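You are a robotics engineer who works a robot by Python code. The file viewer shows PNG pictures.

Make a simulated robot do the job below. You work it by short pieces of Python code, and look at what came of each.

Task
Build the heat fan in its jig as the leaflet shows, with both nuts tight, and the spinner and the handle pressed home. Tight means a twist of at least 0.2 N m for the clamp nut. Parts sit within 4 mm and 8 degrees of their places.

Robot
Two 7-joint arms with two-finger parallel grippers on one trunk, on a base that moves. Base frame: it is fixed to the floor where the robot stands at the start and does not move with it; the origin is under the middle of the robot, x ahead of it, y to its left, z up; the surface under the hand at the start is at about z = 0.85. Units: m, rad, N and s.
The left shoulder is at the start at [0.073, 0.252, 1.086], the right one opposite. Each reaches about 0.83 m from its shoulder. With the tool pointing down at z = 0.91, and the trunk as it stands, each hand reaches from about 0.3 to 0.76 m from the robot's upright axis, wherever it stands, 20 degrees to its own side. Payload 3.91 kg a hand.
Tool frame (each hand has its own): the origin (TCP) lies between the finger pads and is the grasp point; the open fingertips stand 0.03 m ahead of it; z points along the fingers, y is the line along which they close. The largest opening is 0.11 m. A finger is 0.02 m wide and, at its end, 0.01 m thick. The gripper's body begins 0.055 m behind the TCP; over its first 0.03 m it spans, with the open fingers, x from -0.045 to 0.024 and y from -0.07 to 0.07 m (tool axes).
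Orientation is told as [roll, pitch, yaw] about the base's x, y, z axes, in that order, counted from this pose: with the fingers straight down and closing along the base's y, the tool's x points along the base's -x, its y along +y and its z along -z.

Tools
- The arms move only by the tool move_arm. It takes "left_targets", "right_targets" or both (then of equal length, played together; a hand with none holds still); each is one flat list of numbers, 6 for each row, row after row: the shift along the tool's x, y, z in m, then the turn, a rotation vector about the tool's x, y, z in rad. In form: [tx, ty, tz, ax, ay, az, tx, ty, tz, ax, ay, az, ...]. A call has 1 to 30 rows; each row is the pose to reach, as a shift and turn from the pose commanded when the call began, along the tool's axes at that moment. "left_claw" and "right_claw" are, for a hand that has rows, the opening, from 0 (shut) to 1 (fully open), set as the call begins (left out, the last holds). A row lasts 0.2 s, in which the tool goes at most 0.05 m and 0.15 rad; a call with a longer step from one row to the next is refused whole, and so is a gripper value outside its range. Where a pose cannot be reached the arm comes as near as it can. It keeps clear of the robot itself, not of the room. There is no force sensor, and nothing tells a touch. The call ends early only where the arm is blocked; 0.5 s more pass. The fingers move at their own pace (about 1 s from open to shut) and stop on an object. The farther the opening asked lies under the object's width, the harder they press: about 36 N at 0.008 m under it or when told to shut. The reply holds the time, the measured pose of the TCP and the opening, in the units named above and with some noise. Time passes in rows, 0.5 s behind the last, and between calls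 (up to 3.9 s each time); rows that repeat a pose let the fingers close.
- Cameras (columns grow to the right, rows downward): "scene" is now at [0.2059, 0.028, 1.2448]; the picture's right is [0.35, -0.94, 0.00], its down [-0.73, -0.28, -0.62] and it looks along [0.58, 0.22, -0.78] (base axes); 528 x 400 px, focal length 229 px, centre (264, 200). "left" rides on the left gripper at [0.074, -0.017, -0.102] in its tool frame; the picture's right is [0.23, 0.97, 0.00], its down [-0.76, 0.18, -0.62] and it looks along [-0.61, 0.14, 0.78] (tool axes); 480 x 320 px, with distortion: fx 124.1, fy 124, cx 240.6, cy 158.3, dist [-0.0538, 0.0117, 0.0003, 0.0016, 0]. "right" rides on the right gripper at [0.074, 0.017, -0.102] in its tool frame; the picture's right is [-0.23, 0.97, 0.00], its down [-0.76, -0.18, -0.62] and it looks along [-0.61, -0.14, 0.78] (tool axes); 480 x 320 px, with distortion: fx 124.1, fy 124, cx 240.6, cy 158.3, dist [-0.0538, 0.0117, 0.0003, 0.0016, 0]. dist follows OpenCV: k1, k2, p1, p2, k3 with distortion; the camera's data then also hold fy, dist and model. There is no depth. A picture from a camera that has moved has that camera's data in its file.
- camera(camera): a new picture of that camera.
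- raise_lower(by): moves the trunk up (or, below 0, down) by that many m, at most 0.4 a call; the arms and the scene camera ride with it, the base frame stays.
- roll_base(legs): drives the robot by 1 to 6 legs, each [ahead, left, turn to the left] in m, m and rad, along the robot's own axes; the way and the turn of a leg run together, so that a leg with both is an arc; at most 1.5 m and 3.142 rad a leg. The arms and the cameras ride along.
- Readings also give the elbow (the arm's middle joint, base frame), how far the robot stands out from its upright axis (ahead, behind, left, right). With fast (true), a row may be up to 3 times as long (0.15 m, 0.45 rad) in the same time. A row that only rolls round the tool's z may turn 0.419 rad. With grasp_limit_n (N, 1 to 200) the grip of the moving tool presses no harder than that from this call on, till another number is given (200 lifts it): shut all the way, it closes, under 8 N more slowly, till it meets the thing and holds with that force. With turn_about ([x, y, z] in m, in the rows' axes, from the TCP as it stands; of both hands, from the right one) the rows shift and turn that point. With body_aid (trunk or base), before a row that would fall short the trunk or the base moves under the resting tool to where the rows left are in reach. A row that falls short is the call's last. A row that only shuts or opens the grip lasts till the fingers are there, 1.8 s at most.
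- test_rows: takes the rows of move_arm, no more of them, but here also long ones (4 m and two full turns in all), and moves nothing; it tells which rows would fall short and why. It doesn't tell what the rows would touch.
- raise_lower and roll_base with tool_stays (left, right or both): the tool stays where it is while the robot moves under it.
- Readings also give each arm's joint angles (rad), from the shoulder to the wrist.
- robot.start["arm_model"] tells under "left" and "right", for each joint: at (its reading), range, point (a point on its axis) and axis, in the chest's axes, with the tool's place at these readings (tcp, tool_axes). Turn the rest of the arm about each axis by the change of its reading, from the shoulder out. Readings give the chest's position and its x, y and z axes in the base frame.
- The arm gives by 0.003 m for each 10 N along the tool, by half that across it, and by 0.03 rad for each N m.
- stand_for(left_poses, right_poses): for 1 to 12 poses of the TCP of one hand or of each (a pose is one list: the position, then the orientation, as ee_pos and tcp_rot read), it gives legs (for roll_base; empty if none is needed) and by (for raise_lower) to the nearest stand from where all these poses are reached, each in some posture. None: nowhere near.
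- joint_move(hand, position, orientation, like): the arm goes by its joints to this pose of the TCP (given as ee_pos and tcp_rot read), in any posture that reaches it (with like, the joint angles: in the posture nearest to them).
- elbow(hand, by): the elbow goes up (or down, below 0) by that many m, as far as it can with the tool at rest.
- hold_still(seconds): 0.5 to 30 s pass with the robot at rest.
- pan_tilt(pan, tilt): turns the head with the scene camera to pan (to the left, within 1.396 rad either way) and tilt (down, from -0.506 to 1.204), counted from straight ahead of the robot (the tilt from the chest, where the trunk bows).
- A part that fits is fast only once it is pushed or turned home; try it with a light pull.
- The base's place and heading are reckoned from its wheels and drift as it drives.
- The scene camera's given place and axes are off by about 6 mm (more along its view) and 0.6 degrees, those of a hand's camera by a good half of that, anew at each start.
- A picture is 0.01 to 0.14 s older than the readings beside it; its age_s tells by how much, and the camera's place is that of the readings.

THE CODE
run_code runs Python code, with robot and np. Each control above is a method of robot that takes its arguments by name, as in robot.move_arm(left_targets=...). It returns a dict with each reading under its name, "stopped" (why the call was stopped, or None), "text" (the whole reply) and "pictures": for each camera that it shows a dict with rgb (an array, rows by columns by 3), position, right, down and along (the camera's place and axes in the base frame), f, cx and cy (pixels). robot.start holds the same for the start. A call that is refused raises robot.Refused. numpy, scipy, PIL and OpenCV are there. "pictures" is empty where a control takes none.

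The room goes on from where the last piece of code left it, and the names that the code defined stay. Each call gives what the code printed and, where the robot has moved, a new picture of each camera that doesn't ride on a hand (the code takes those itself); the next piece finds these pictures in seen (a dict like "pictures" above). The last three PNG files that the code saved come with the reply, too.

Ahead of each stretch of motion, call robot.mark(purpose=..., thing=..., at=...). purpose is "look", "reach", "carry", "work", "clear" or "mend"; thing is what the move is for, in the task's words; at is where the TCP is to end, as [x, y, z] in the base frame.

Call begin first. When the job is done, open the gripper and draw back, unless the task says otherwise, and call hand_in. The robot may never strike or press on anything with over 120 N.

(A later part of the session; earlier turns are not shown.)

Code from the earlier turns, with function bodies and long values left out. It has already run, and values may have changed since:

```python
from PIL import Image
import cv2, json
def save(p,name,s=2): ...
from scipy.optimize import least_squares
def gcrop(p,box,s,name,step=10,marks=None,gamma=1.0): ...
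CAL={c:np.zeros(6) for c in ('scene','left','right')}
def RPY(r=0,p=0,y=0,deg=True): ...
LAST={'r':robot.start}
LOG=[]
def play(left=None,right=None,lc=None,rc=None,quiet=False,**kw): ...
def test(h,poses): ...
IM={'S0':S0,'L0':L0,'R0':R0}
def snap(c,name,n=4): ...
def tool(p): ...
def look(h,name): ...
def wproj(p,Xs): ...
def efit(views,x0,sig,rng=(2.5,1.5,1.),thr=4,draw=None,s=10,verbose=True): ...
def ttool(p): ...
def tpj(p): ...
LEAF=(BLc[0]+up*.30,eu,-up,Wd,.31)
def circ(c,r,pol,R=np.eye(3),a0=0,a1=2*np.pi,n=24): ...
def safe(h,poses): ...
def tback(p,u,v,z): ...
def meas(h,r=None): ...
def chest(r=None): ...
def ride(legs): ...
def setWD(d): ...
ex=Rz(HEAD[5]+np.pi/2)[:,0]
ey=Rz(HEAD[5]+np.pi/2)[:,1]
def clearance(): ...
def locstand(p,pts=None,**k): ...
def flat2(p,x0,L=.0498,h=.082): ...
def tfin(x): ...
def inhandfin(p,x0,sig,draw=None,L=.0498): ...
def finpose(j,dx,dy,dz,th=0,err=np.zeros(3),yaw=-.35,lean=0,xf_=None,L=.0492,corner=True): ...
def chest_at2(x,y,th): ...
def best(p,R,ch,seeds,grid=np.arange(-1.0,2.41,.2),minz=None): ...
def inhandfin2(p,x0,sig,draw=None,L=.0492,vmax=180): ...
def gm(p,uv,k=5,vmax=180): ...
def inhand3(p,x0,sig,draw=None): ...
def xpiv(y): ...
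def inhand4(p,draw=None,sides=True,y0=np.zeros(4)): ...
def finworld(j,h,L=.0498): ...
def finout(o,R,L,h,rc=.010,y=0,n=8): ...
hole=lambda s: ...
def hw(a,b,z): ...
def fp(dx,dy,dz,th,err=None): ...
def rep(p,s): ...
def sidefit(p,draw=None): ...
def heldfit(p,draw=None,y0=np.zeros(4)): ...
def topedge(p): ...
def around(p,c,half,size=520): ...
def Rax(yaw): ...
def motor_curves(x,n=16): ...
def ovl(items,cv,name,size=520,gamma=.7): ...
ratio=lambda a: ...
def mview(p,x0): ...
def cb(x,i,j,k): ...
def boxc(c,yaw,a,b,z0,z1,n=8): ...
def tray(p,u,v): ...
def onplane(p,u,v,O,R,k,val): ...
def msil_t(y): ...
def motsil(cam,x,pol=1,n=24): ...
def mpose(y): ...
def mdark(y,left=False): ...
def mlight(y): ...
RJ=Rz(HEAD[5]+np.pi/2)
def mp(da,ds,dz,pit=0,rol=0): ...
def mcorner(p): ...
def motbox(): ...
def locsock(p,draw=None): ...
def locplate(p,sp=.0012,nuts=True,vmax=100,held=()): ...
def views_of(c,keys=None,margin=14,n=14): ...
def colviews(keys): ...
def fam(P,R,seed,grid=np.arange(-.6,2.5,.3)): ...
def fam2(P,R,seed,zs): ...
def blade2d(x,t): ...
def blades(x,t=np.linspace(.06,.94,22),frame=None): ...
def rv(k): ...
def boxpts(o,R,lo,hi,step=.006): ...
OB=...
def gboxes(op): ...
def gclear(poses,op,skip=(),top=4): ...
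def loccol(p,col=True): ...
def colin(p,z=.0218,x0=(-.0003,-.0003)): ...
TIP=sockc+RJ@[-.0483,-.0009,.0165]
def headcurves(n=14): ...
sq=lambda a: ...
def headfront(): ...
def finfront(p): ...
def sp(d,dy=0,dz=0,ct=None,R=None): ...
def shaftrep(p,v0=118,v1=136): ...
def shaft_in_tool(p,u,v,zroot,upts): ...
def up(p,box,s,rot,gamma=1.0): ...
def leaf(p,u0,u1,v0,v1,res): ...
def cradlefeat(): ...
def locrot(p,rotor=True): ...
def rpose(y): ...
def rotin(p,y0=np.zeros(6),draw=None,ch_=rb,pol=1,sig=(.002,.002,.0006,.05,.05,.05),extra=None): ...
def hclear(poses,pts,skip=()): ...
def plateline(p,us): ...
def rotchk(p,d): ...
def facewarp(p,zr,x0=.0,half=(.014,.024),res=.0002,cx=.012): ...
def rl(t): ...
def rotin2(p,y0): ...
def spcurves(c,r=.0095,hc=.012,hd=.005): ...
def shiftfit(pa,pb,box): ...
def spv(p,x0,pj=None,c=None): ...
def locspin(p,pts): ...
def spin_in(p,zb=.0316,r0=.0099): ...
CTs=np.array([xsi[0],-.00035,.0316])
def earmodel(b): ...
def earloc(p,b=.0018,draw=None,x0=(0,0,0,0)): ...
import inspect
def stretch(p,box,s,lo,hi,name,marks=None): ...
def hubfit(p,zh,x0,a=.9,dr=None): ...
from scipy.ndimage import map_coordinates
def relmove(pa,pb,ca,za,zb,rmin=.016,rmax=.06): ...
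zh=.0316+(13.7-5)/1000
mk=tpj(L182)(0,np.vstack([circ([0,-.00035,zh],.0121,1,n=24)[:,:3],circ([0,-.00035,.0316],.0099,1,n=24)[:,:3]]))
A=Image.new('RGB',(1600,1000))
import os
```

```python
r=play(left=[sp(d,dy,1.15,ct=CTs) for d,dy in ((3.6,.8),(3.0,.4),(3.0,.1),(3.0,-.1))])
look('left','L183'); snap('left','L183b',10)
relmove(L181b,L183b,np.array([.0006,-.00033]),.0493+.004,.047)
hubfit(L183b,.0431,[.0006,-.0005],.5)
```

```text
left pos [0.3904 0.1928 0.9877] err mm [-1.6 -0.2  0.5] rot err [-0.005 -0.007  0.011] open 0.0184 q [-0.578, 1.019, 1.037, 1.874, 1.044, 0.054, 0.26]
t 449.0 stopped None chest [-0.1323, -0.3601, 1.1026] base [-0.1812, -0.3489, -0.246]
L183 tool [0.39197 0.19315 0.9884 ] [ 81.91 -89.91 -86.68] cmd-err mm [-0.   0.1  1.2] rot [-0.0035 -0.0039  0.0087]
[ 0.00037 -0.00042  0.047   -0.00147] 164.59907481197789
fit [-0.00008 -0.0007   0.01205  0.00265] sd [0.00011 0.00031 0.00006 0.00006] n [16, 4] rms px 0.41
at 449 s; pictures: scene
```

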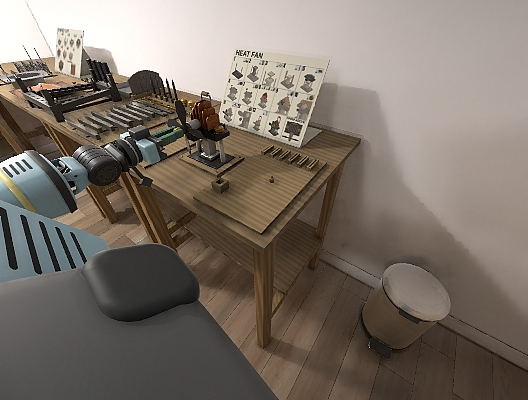

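```python
def relmove(pa,pb,ca,za,zb,sz=.003):
    g=np.array([[x,y] for x in np.arange(-.06,.06,.001) for y in np.arange(-.085,.085,.001)])
    rr=np.hypot(*g.T); g=g[(rr>.03)&(rr<.088)&((np.abs(g[:,0])<.02)&(np.abs(g[:,1])>.035))]
    ua=tpj(pa)(0,np.c_[g+ca,np.full(len(g),za)]); A=pa['rgb'].astype(float).mean(2);B=pb['rgb'].astype(float).mean(2)
    A=cv2.GaussianBlur(np.clip(A,70,130),(0,0),.7);B=cv2.GaussianBlur(np.clip(B,70,130),(0,0),.7)
    va=map_coordinates(A,ua[:,::-1].T,order=1)
    def f(x):
        c,s=np.cos(x[3]),np.sin(x[3]); ub=tpj(pb)(0,np.c_[g@np.array([[c,s],[-s,c]])+x[:2]*1e-3,np.full(len(g),x[2]*1e-3)]); return np.r_[(map_coordinates(B,ub[:,::-1].T,order=1)-va)/10,(x[2]*1e-3-zb)/sz]
    so=least_squares(f,[0,-.35,zb*1e3,0],x_scale=[1,1,1,.01],loss='cauchy'); print('rel mm',so.x,round(so.cost,1)); return so.x
rm=lambda p,zb:relmove(L181b,p,np.array([.0006,-.00033]),.0533,zb)
rm(L182b,.047); rm(L183b,.047)
r=play(left=[sp(d,-.15,1.0,ct=CTs) for d in (4,5,6)])
look('left','L184'); snap('left','L184b',10); rm(L184b,.045)
```

```text
rel mm [ 0.51653 -1.85761 47.18686 -0.00545] 96.7
rel mm [ 0.37884 -0.38515 46.94468 -0.00051] 76.8
left pos [0.3908 0.1924 0.9878] err mm [-4.2 -0.3  0.7] rot err [-0.005 -0.007  0.012] open 0.0184 q [-0.571, 1.023, 1.031, 1.868, 1.044, 0.056, 0.26]
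t 449.9 stopped None chest [-0.1338, -0.3612, 1.1024] base [-0.1813, -0.3489, -0.246]
L184 tool [0.3917  0.19462 0.98825] [178.06 -89.8  177.2 ] cmd-err mm [-3.3  1.9  1.2] rot [-0.0052 -0.0074  0.0092]
rel mm [ 0.40478 -1.18949 46.8636  -0.01034] 73.1
at 450 s; pictures: scene
```

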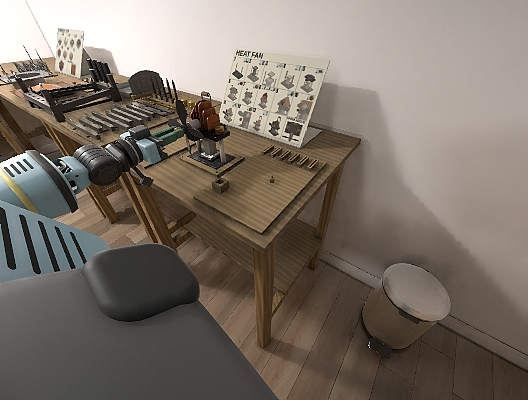

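```python
print(LEAF); print([k for k in IM][-45:])
for k in list(IM)[-45:]:
    if k[0]=='L': print(k,np.round(tool(IM[k])[0],4))
```

```text
(array([0.85587, 0.36093, 1.13597]), array([-0.09756, -0.99523,  0.     ]), array([-0.24077,  0.0236 , -0.9703 ]), np.float64(0.4182592785586984), 0.31)
['L156', 'L157', 'S157', 'L158', 'L159', 'L160', 'L161', 'S161', 'L162', 'S162', 'L163', 'L164', 'S164', 'L165', 'L166', 'S166', 'L167', 'L168', 'L169', 'L170', 'L171', 'S171', 'L172', 'L173', 'L174', 'S174', 'L175', 'S175', 'L176', 'S176', 'L177', 'L178', 'L179', 'L180', 'S180', 'L181', 'S181', 'L181b', 'L182', 'S182', 'L182b', 'L183', 'L183b', 'L184', 'L184b']
L156 [0.4594 0.1865 1.0032]
L157 [0.4937 0.0411 0.9138]
L158 [0.4958 0.0398 0.889 ]
L159 [0.4954 0.0392 0.8898]
L160 [0.4944 0.0411 0.9101]
L161 [0.3805 0.1905 0.9893]
L162 [0.3872 0.1946 0.9868]
L163 [0.3953 0.192  0.9868]
L164 [0.4228 0.1923 0.9863]
L165 [0.4244 0.191  0.9852]
L166 [ 0.5019 -0.0627  0.9317]
L167 [ 0.5013 -0.0636  0.9008]
L168 [ 0.5018 -0.0638  0.9   ]
L169 [ 0.5012 -0.0639  0.9208]
L170 [ 0.5012 -0.0639  0.9208]
L171 [0.382  0.1939 0.9867]
L172 [0.3936 0.1932 0.9876]
L173 [0.4011 0.1927 0.9872]
L174 [0.4171 0.1914 0.9878]
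L175 [0.4185 0.1917 0.9872]
L176 [ 0.3481 -0.026   0.9186]
L177 [ 0.347  -0.0224  0.8923]
L178 [ 0.347  -0.023   0.8923]
L179 [ 0.3481 -0.0245  0.9126]
L180 [0.3673 0.195  0.9845]
L181 [0.3862 0.1948 0.9875]
L181b [0.3862 0.1948 0.9875]
L182 [0.3925 0.1955 0.9879]
L182b [0.3925 0.1955 0.9879]
L183 [0.392  0.1931 0.9884]
L183b [0.392  0.1931 0.9884]
L184 [0.3917 0.1946 0.9882]
L184b [0.3917 0.1946 0.9882]
at 450 s; pictures: none, as the robot has not moved
```

```python
o,eu,ev,LW,LH=LEAF
for k,p in IM.items():
    if p.get('cam')=='scene' or k[0]=='S':
        c=o+eu*.2+ev*.25; d=c-np.array(p['position']); 
        if np.linalg.norm(d)<.72: print(k,round(np.linalg.norm(d),2),np.round(np.ravel(wproj(p,c))),end='; ')
A=Image.new('RGB',(1600,1400))
for i,(p,b) in enumerate(((L176,(200,95,280,165)),(L177,(200,95,280,165)),(L179,(200,95,280,165)),(L175,(200,95,280,165)))):
    gcrop(p,b,10,'t.jpg',gamma=.6); A.paste(Image.open('t.jpg'),(800*(i%2),700*(i//2)))
A.save('a.png')
```

```text
S0 0.68 [288. 114.]; S1 0.68 [288. 114.]; S2 0.68 [288. 114.]; S3 0.68 [288. 114.]; S4 0.68 [288. 115.]; S5 0.68 [288. 114.]; S6 0.68 [288. 114.]; S7 0.68 [288. 114.]; S8 0.68 [288. 114.]; S12 0.68 [288. 114.]; S13 0.68 [288. 114.]; S16 0.68 [288. 115.]; S17 0.68 [288. 114.]; S18 0.68 [288. 114.]; S19 0.68 [288. 115.]; S21 0.68 [288. 114.]; S22 0.68 [288. 114.]; S24 0.69 [288. 115.]; S27 0.68 [288. 114.]; S28 0.68 [288. 114.]; S29 0.69 [288. 117.]; S30 0.69 [288. 117.]; S31 0.69 [288. 117.]; S32 0.69 [288. 116.]; S33 0.69 [288. 117.]; S35 0.69 [288. 116.]; S37 0.69 [288. 116.]; S38 0.65 [282. 127.]; S39 0.65 [282. 127.]; S42 0.65 [283. 127.]; S43 0.65 [282. 127.]; S46 0.65 [282. 127.]; S47 0.65 [282. 127.]; S48 0.65 [283. 126.]; S51 0.64 [282. 125.]; S56 0.64 [283. 125.]; S58 0.65 [282. 126.];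 S70 0.64 [282. 123.]; S71 0.64 [282. 122.]; S73 0.64 [282. 122.]; S77 0.64 [282. 123.];
at 450 s; pictures: a.png
```

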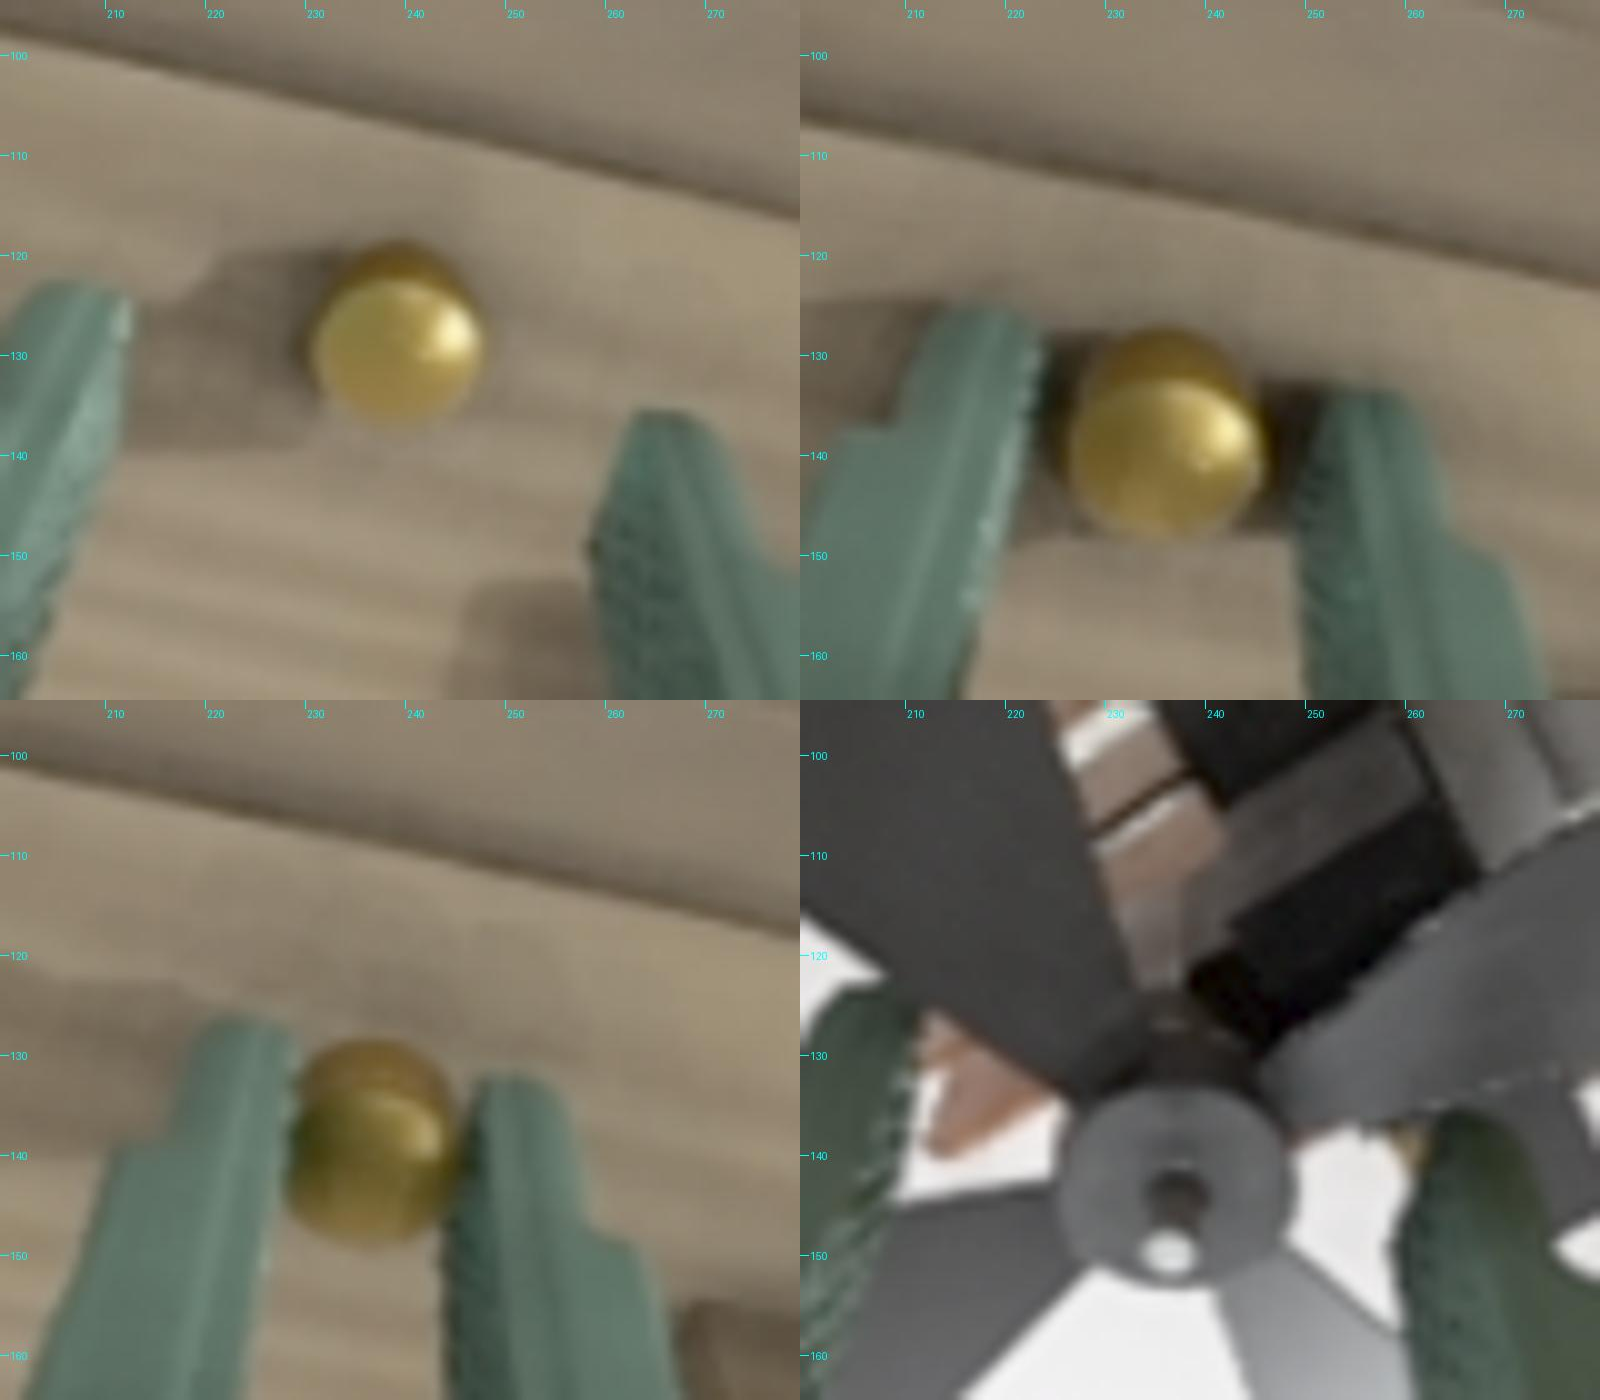

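```python
print(CAL)
p=L175
lum=lambda a:a.mean(2)*2
c0=tback(p,237.3,143.3,.016); print(c0)
x=efit([(p,lum,lambda x:np.vstack([circ([x[0],x[1],x[3]],x[2],-1,a0=-1.3,a1=1.3,n=20),circ([x[0],x[1],x[3]],x[2]+.0004,1,a0=np.pi-.7,a1=np.pi+.35,n=8),circ([x[0],x[1],x[3]],x[2]+.0004,1,a0=1.35,a1=1.9,n=5)]),tpj(p))],[c0[0],c0[1],.013,.016],[.002,.002,.002,.0001],draw='a.png',thr=2)
print('hole',tback(p,237.3,143.8,.016),'tip',[np.round(tback(p,236.4,149.8,.016-g),5) for g in (.010,.011,.012,.013)])
snap('scene','S184')
for b in ((192,88,226,132),(186,140,240,170),(235,60,320,130),(245,200,290,260)): print(b,shiftfit(S181,S182,b),shiftfit(S181,S184,b))
stretch(L175,(220,125,255,160),28,0,200,'b.png')
```

```text
{'scene': array([ 0.00081, -0.00081,  0.00758,  0.00241,  0.00644,  0.00455]), 'left': array([ 0.00372,  0.00085,  0.01014, -0.00155,  0.00182, -0.00173]), 'right': array([ 0.00392,  0.00065, -0.00285, -0.0045 ,  0.00597,  0.00232])}
[0.0005  0.00065 0.016  ]
fit [-0.00011  0.00083  0.01227  0.016  ] sd [0.0001  0.0001  0.00007 0.0001 ] n [30] rms px 0.23
hole [-0.0001   0.00078  0.016  ] tip [array([-0.00092,  0.00026,  0.006  ]), array([-0.00024,  0.00014,  0.005  ]), array([0.00045, 0.00002, 0.004  ]), array([ 0.00113, -0.0001 ,  0.003  ])]
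(192, 88, 226, 132) (array([0.21, 0.09], dtype=float32), 0.994) (array([0.37, 0.21], dtype=float32), 0.986)
(186, 140, 240, 170) (array([0.11, 0.1 ], dtype=float32), 0.953) (array([0.3 , 0.05], dtype=float32), 0.947)
(235, 60, 320, 130) (array([0.12, 0.13], dtype=float32), 0.995) (array([0.23, 0.25], dtype=float32), 0.988)
(245, 200, 290, 260) (array([ 0.16, -0.08], dtype=float32), 0.996) (array([ 0.29, -0.12], dtype=float32), 0.992)
at 450 s; pictures: a.png, b.png
```

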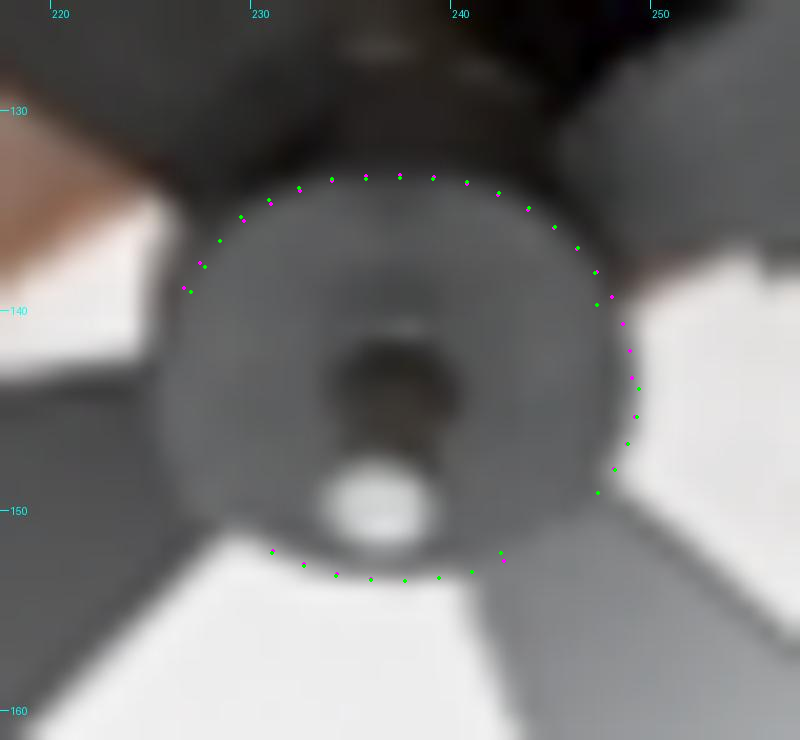

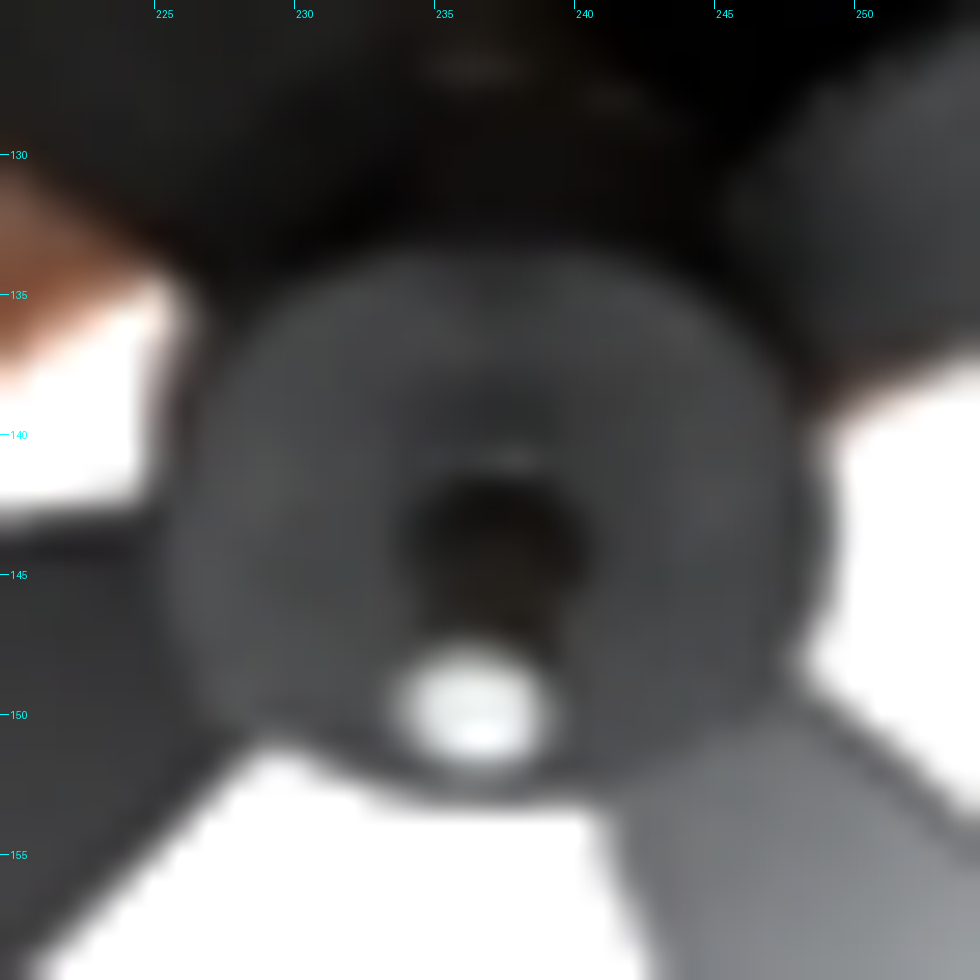

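```python
r=play(left=[sp(d,dy,dz,ct=CTs) for d,dy,dz in ((4.2,0,1.0),(3.5,.1,1.5),(3.5,.1,2.0),(3.6,.1,2.3))])
look('left','L185'); snap('left','L185b',10); rm(L185b,.047)
```

```text
left pos [0.3921 0.1927 0.9883] err mm [-0.5 -0.5 -0.1] rot err [-0.004 -0.002  0.008] open 0.0184 q [-0.579, 1.023, 1.04, 1.873, 1.045, 0.051, 0.264]
t 450.9 stopped None chest [-0.1325, -0.3608, 1.1026] base [-0.1812, -0.3489, -0.246]
L185 tool [0.39329 0.19356 0.98918] [ -3.92 -89.82  -0.85] cmd-err mm [0.7 0.4 0.8] rot [-0.0049 -0.0009  0.0087]
rel mm [ 1.04165  0.69908 45.11083  0.00593] 61.9
at 451 s; pictures: scene
```

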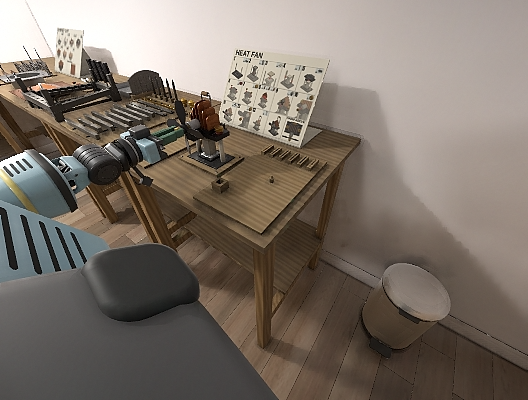

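```python
r=play(left=[sp(d,.5-.025*(d-4),2.25,ct=CTs) for d in (5,6.5,8,9.5,10.5)])
look('left','L186'); snap('left','L186b',10); rm(L186b,.038); spin_in(L186b)
```

```text
left pos [0.3986 0.1928 0.9883] err mm [-0.9 -0.1 -0. ] rot err [-0.005 -0.002  0.007] open 0.0184 q [-0.552, 1.038, 1.023, 1.859, 1.045, 0.042, 0.26]
t 452.1 stopped None chest [-0.1326, -0.3608, 1.1026] base [-0.1812, -0.3489, -0.246]
L186 tool [0.39938 0.19272 0.9896 ] [-10.77 -89.83   5.97] cmd-err mm [-0.1 -0.2  1.3] rot [-0.0053 -0.0011  0.0081]
rel mm [ 1.05933  0.63448 39.68937 -0.00111] 90.3
fit [-0.00151 -0.00001  0.00945  0.00846] sd [0.0002  0.00017 0.0001  0.00037] n [10, 7, 9] rms px 0.33
at 452 s; pictures: scene
```

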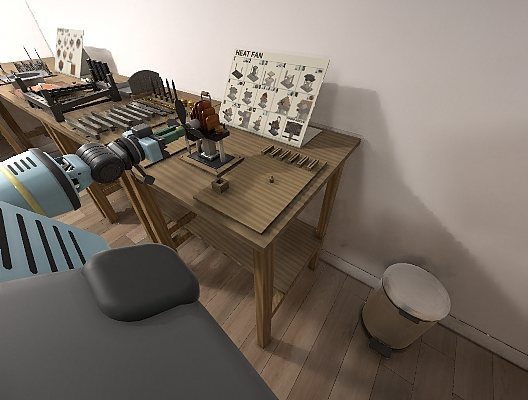

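```python
A=Image.new('RGB',(1500,750))
for i,p in enumerate((L184b,L185b,L186b)):
    stretch(p,(217,110,257,170),12,0,110,'t.jpg'); A.paste(Image.open('t.jpg'),(500*i,0))
A.save('a.png')
```

```text
at 452 s; pictures: a.png
```

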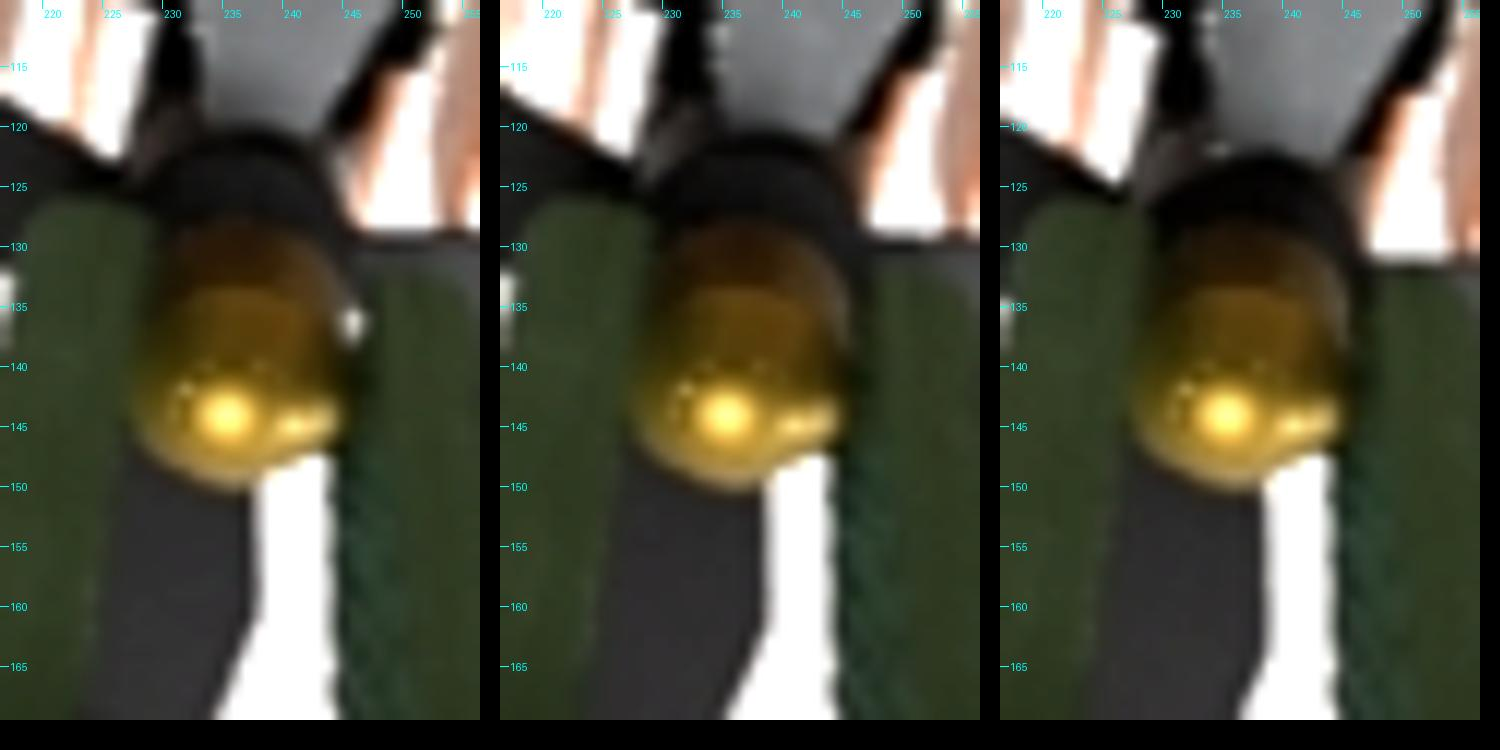

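```python
r=play(left=[sp(d,dy,2.1,ct=CTs) for d,dy in ((12,.3),(13.5,.1),(15,-.3),(16,-.7))])
look('left','L187'); snap('left','L187b',10); rm(L187b,.036); snap('scene','S187')
for b in ((192,88,226,132),(235,60,320,130),(245,200,290,260)): print(b,shiftfit(S181,S187,b))
A=Image.new('RGB',(1000,750))
for i,p in enumerate((L186b,L187b)):
    stretch(p,(217,110,257,170),12,0,110,'t.jpg'); A.paste(Image.open('t.jpg'),(500*i,0))
A.save('a.png')
```

```text
left pos [0.4009 0.1909 0.9882] err mm [-4.  -0.5  0. ] rot err [-0.004 -0.006  0.01 ] open 0.0184 q [-0.515, 1.038, 1.002, 1.854, 1.04, 0.028, 0.251]
t 453.3 stopped None chest [-0.1324, -0.3615, 1.103] base [-0.1813, -0.3488, -0.246]
L187 tool [0.4011  0.19161 0.989  ] [ 113.78  -89.9  -118.51] cmd-err mm [-3.8  0.2  0.8] rot [-0.0035 -0.0048  0.0093]
rel mm [ 1.06516  1.23762 37.42427  0.00055] 138.2
(192, 88, 226, 132) (array([0.29, 0.07], dtype=float32), 0.991)
(235, 60, 320, 130) (array([0.21, 0.16], dtype=float32), 0.992)
(245, 200, 290, 260) (array([ 0.27, -0.08], dtype=float32), 0.991)
at 453 s; pictures: scene, a.png
```

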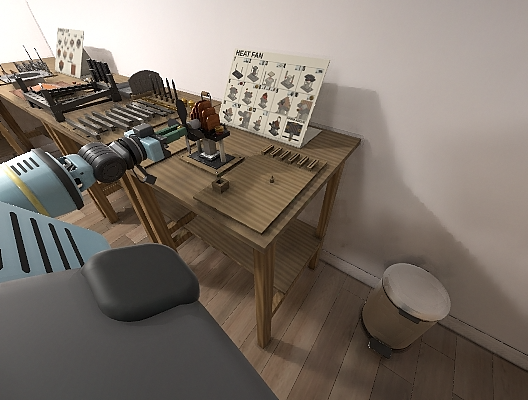

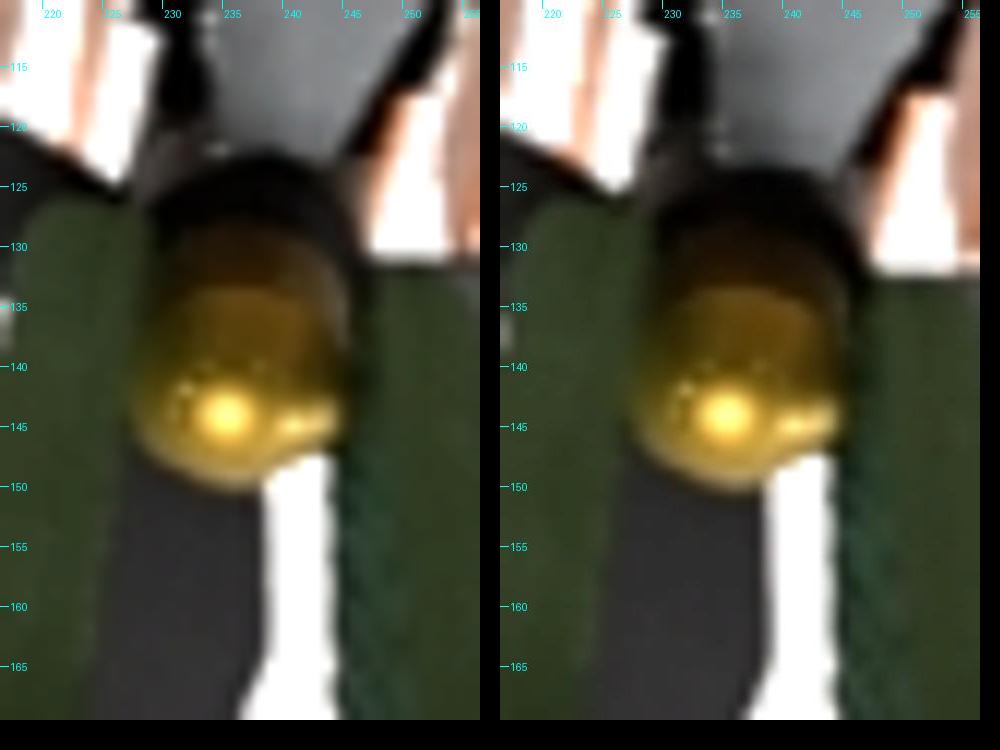

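```python
r=play(left=[sp(d,dy,2.0,ct=CTs) for d,dy in ((17.5,-.8),(19,-1.0),(20,-1.2))])
look('left','L188'); snap('left','L188b',10); rm(L188b,.036); snap('scene','S188')
for b in ((192,88,226,132),(235,60,320,130),(245,200,290,260)): print(b,shiftfit(S181,S188,b))
A=Image.new('RGB',(1000,750))
for i,p in enumerate((L187b,L188b)):
    stretch(p,(217,110,257,170),12,0,110,'t.jpg'); A.paste(Image.open('t.jpg'),(500*i,0))
A.save('a.png')
```

```text
left pos [0.4037 0.1915 0.9889] err mm [-5.2  0.9  0.8] rot err [-0.004 -0.009  0.011] open 0.0184 q [-0.496, 1.042, 0.991, 1.848, 1.038, 0.023, 0.25]
t 454.3 stopped None chest [-0.1329, -0.3615, 1.103] base [-0.1813, -0.3488, -0.246]
L188 tool [0.40411 0.19129 0.99016] [ 150.21  -89.79 -154.95] cmd-err mm [-4.7  0.7  2.1] rot [-0.0035 -0.0074  0.0091]
rel mm [ 0.97738  1.21855 37.33644  0.00081] 124.5
(192, 88, 226, 132) (array([0.63, 0.04], dtype=float32), 0.988)
(235, 60, 320, 130) (array([0.26, 0.3 ], dtype=float32), 0.984)
(245, 200, 290, 260) (array([ 0.36, -0.12], dtype=float32), 0.985)
at 454 s; pictures: scene, a.png
```

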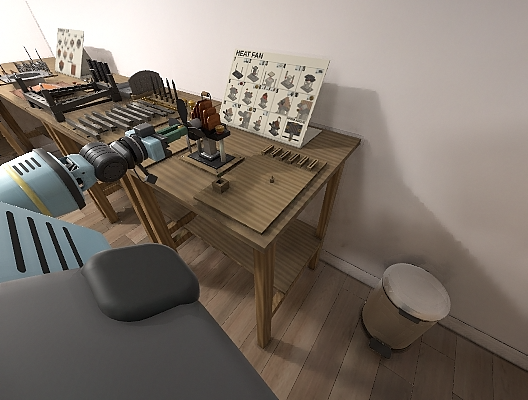

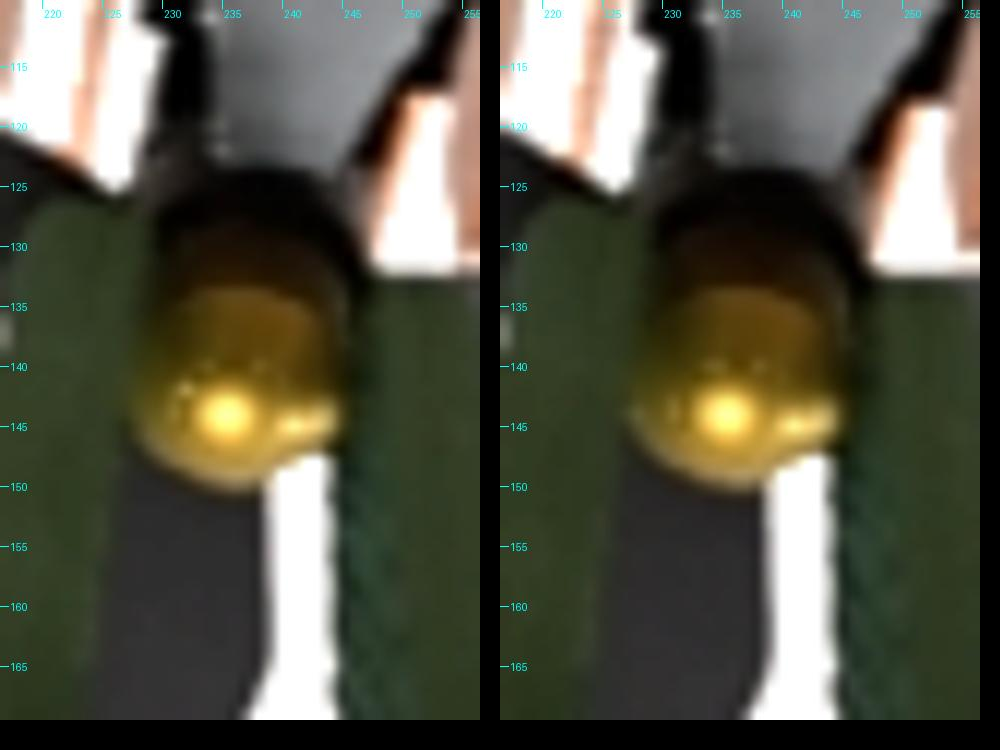

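```python
r=play(left=[sp(d,dy,2.0,ct=CTs) for d,dy in ((18,-.8),(15.5,-.3),(13,0),(11,0.1),(9.6,.15))])
look('left','L189'); snap('left','L189b',10); rm(L189b,.038); snap('scene','S189')
for b in ((192,88,226,132),(235,60,320,130),(245,200,290,260)): print(b,shiftfit(S181,S189,b))
A=Image.new('RGB',(1000,750))
for i,p in enumerate((L187b,L189b)):
    stretch(p,(217,110,257,170),12,0,110,'t.jpg'); A.paste(Image.open('t.jpg'),(500*i,0))
A.save('a.png')
```

```text
left pos [0.3987 0.1915 0.987 ] err mm [ 0.1 -1.3 -1.1] rot err [-0.005 -0.004  0.007] open 0.0184 q [-0.543, 1.037, 1.016, 1.857, 1.04, 0.044, 0.26]
t 455.6 stopped None chest [-0.1309, -0.3627, 1.1012] base [-0.1811, -0.3489, -0.248]
L189 tool [0.40106 0.19186 0.98784] [-132.08  -89.96  127.13] cmd-err mm [ 2.5 -0.9 -0.2] rot [-0.0055 -0.0044  0.0054]
rel mm [ 0.76393  0.89565 37.60604  0.0002 ] 87.6
(192, 88, 226, 132) (array([-0.2 , -0.07], dtype=float32), 0.995)
(235, 60, 320, 130) (array([-0.17, -0.08], dtype=float32), 0.995)
(245, 200, 290, 260) (array([-0.14,  0.02], dtype=float32), 0.993)
at 456 s; pictures: scene, a.png
```

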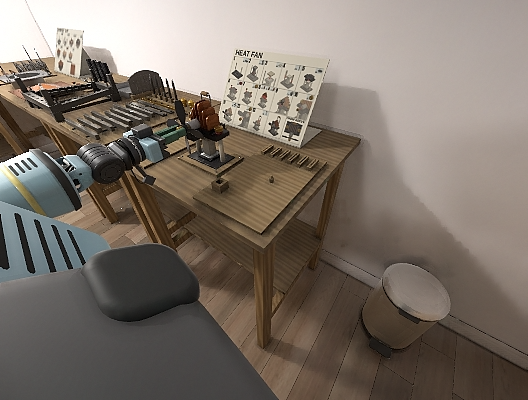

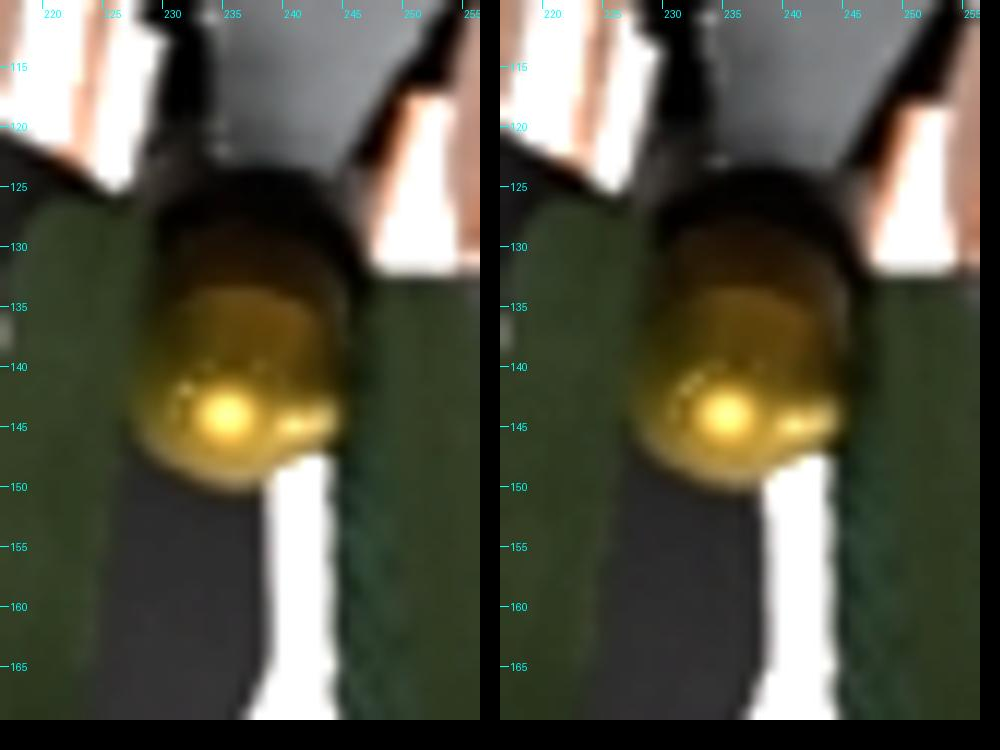

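```python
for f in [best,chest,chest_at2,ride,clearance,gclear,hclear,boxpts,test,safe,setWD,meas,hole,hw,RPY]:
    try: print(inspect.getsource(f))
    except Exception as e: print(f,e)
print({k:np.shape(v) for k,v in OB.items()}); print(hole(1),hole(-1),ex,ey)
print([ (j['range']) for j in robot.start['arm_model']['left']['joints']] if 'joints' in robot.start['arm_model']['left'] else robot.start['arm_model']['left'])
print(LAST['r']['text'])
```

```text
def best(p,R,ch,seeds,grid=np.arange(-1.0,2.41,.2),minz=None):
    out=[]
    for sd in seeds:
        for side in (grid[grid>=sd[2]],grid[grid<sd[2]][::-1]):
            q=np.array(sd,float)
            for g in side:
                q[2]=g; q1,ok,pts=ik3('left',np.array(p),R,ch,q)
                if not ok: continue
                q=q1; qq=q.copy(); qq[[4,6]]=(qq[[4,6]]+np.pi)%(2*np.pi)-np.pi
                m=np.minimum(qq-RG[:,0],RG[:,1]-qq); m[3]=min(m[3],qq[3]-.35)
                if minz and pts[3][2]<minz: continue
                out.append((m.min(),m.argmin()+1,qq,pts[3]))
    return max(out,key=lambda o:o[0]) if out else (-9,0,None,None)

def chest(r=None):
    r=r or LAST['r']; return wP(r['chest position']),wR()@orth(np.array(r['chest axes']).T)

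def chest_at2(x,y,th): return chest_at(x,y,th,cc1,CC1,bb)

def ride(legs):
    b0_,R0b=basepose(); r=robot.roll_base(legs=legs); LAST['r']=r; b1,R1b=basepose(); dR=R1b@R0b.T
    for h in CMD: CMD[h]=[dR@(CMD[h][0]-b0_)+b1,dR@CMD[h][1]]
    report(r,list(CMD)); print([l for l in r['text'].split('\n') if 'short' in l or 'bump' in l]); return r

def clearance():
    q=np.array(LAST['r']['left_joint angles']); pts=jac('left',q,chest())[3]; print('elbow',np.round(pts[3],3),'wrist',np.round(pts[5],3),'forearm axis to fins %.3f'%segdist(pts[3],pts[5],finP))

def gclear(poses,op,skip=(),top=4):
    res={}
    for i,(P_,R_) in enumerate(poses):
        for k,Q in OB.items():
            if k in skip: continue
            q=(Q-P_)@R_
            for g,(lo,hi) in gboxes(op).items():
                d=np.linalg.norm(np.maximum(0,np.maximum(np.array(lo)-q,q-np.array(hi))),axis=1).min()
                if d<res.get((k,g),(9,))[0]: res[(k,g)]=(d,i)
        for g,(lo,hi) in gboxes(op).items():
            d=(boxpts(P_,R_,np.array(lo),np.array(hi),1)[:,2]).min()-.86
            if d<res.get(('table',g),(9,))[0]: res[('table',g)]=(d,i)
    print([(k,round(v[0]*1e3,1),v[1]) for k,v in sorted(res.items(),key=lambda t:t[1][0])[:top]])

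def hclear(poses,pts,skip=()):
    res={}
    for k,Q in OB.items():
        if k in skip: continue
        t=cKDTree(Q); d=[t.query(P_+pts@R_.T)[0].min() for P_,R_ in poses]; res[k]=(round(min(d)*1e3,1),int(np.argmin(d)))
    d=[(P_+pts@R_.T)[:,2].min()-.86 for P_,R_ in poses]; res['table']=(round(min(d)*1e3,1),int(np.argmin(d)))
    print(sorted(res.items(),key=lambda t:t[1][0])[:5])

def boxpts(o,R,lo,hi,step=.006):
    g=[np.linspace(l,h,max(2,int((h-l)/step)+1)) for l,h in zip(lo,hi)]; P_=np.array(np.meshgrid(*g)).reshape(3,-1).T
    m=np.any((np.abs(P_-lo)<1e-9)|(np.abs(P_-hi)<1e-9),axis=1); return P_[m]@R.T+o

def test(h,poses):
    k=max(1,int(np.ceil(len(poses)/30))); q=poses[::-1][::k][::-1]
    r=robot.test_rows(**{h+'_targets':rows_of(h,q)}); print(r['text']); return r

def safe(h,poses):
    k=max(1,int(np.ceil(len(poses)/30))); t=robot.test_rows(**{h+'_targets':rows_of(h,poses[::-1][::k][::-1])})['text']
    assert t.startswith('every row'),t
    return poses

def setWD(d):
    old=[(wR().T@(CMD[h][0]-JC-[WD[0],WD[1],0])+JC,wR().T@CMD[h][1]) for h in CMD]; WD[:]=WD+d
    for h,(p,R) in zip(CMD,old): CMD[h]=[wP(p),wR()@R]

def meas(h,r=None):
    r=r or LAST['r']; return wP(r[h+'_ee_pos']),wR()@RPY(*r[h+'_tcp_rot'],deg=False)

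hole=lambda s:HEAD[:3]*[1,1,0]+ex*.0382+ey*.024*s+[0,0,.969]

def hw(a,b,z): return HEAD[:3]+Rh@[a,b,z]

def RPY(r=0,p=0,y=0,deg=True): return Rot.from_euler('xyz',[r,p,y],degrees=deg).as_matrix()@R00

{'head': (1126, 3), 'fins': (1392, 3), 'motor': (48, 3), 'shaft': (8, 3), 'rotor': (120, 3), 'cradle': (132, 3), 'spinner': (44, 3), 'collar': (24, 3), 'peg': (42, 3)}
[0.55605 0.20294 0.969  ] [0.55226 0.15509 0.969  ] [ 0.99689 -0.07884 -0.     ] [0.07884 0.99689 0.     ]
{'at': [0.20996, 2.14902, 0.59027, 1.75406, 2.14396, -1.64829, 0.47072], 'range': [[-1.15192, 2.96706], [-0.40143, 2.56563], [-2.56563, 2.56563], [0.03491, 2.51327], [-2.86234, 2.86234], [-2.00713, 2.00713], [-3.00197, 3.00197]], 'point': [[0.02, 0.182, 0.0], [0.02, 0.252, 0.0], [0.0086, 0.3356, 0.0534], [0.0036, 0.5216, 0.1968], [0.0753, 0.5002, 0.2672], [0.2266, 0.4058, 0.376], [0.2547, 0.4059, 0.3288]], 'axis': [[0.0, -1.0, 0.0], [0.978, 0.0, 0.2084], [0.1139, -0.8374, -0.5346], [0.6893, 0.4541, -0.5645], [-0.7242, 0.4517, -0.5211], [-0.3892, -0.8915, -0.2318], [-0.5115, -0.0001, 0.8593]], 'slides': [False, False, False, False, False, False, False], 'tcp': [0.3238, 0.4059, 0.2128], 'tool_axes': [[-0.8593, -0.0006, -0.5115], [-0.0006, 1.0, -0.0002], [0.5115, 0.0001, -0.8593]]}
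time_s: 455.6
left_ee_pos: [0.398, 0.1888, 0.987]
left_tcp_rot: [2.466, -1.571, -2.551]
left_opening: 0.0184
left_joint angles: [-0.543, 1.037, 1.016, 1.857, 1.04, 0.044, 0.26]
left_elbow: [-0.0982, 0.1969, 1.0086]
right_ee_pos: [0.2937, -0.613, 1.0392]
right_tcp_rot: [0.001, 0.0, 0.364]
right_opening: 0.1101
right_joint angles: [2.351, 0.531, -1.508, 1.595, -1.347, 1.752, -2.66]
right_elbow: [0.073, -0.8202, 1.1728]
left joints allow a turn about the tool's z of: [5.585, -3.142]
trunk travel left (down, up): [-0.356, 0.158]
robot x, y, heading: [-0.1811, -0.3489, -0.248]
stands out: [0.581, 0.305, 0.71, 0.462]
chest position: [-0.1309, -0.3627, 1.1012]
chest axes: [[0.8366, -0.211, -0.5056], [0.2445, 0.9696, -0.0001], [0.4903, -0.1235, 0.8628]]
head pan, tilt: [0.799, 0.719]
at 456 s; pictures: none, as the robot has not moved
```

```python
for c in ([.6925,.338,1.0],[.6925,.338,.884],hole(1),hole(-1)):
    print(c); [print('  ',round(a*1e3,2),k,uv,pc) for a,k,uv,pc in views_of(np.array(c),n=10)]
```

```text
[0.6925, 0.338, 1.0]
   2.52 S71 [199.  83.] [0.26 0.03 1.23]
   2.55 L22 [296. 160.] [0.41 0.27 1.12]
   2.57 S38 [202.  90.] [0.26 0.03 1.25]
   2.57 L21 [296. 157.] [0.41 0.27 1.13]
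   2.57 S39 [202.  91.] [0.26 0.03 1.25]
   2.7 S27 [211.  76.] [0.21 0.03 1.24]
   2.7 S28 [211.  76.] [0.21 0.03 1.24]
   2.71 S16 [211.  77.] [0.21 0.03 1.24]
   2.72 S37 [212.  79.] [0.21 0.03 1.24]
   2.73 S29 [212.  80.] [0.21 0.03 1.25]
[0.6925, 0.338, 0.884]
   1.46 L14 [164.  81.] [0.6  0.43 1.  ]
   1.46 L15 [165.  81.] [0.59 0.43 1.  ]
   1.72 L13 [174.  81.] [0.58 0.44 1.03]
   2.21 L47 [377.  59.] [0.51 0.3  1.09]
   2.22 L65 [100.  18.] [0.58 0.2  1.1 ]
   2.24 L45 [373.  59.] [0.51 0.3  1.1 ]
   2.28 L44 [368.  60.] [0.51 0.3  1.1 ]
   2.29 L66 [105.  51.] [0.57 0.2  1.1 ]
   2.3 L43 [368.  60.] [0.51 0.31 1.1 ]
   2.49 L63 [134. 126.] [0.54 0.17 1.1 ]
[0.55605 0.20294 0.969  ]
   1.06 L66 [245.  88.] [0.57 0.2  1.1 ]
   1.06 L65 [253.  91.] [0.58 0.2  1.1 ]
   1.06 L64 [256.  92.] [0.58 0.21 1.1 ]
   1.07 L62 [256.  92.] [0.58 0.21 1.1 ]
   1.07 L60 [256.  92.] [0.58 0.21 1.1 ]
   1.07 L58 [256.  91.] [0.58 0.21 1.1 ]
   1.08 L61 [215.  91.] [0.54 0.17 1.1 ]
   1.08 L57 [215.  91.] [0.54 0.17 1.1 ]
   1.08 L63 [216.  91.] [0.54 0.17 1.1 ]
   1.09 L59 [216.  91.] [0.54 0.17 1.1 ]
[0.55226 0.15509 0.969  ]
   1.06 L61 [239.  30.] [0.54 0.17 1.1 ]
   1.06 L57 [239.  30.] [0.54 0.17 1.1 ]
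   1.06 L63 [239.  30.] [0.54 0.17 1.1 ]
   1.06 L59 [239.  30.] [0.54 0.17 1.1 ]
   1.09 L55 [239.  32.] [0.54 0.17 1.1 ]
   1.09 L86 [212.  97.] [0.58 0.13 1.1 ]
   1.1 L54 [239.  32.] [0.54 0.17 1.1 ]
   1.1 L82 [203. 100.] [0.58 0.12 1.1 ]
   1.11 L88 [204.  99.] [0.58 0.12 1.1 ]
   1.11 L84 [204. 100.] [0.58 0.12 1.1 ]
at 456 s; pictures: none, as the robot has not moved
```

```python
save(L14,'a.png',3)
A=Image.new('RGB',(1600,1400))
for i,(p,b,s) in enumerate(((L22,(255,110,345,190),8),(L47,(330,10,430,90),8),(L66,(205,55,285,125),10),(L86,(170,60,250,130),10))):
    gcrop(p,b,s,'t.jpg',gamma=.6); A.paste(Image.open('t.jpg'),(800*(i%2),700*(i//2)))
A.save('b.png')
A=Image.new('RGB',(1600,900))
for i,(p,b,s) in enumerate(((L180,(270,45,340,125),11),(S71,(170,65,240,145),11))):
    gcrop(p,b,s,'t.jpg',gamma=.7); A.paste(Image.open('t.jpg'),(800*(i%2),0))
A.save('c.png')
```

```text
at 456 s; pictures: a.png, b.png, c.png
```

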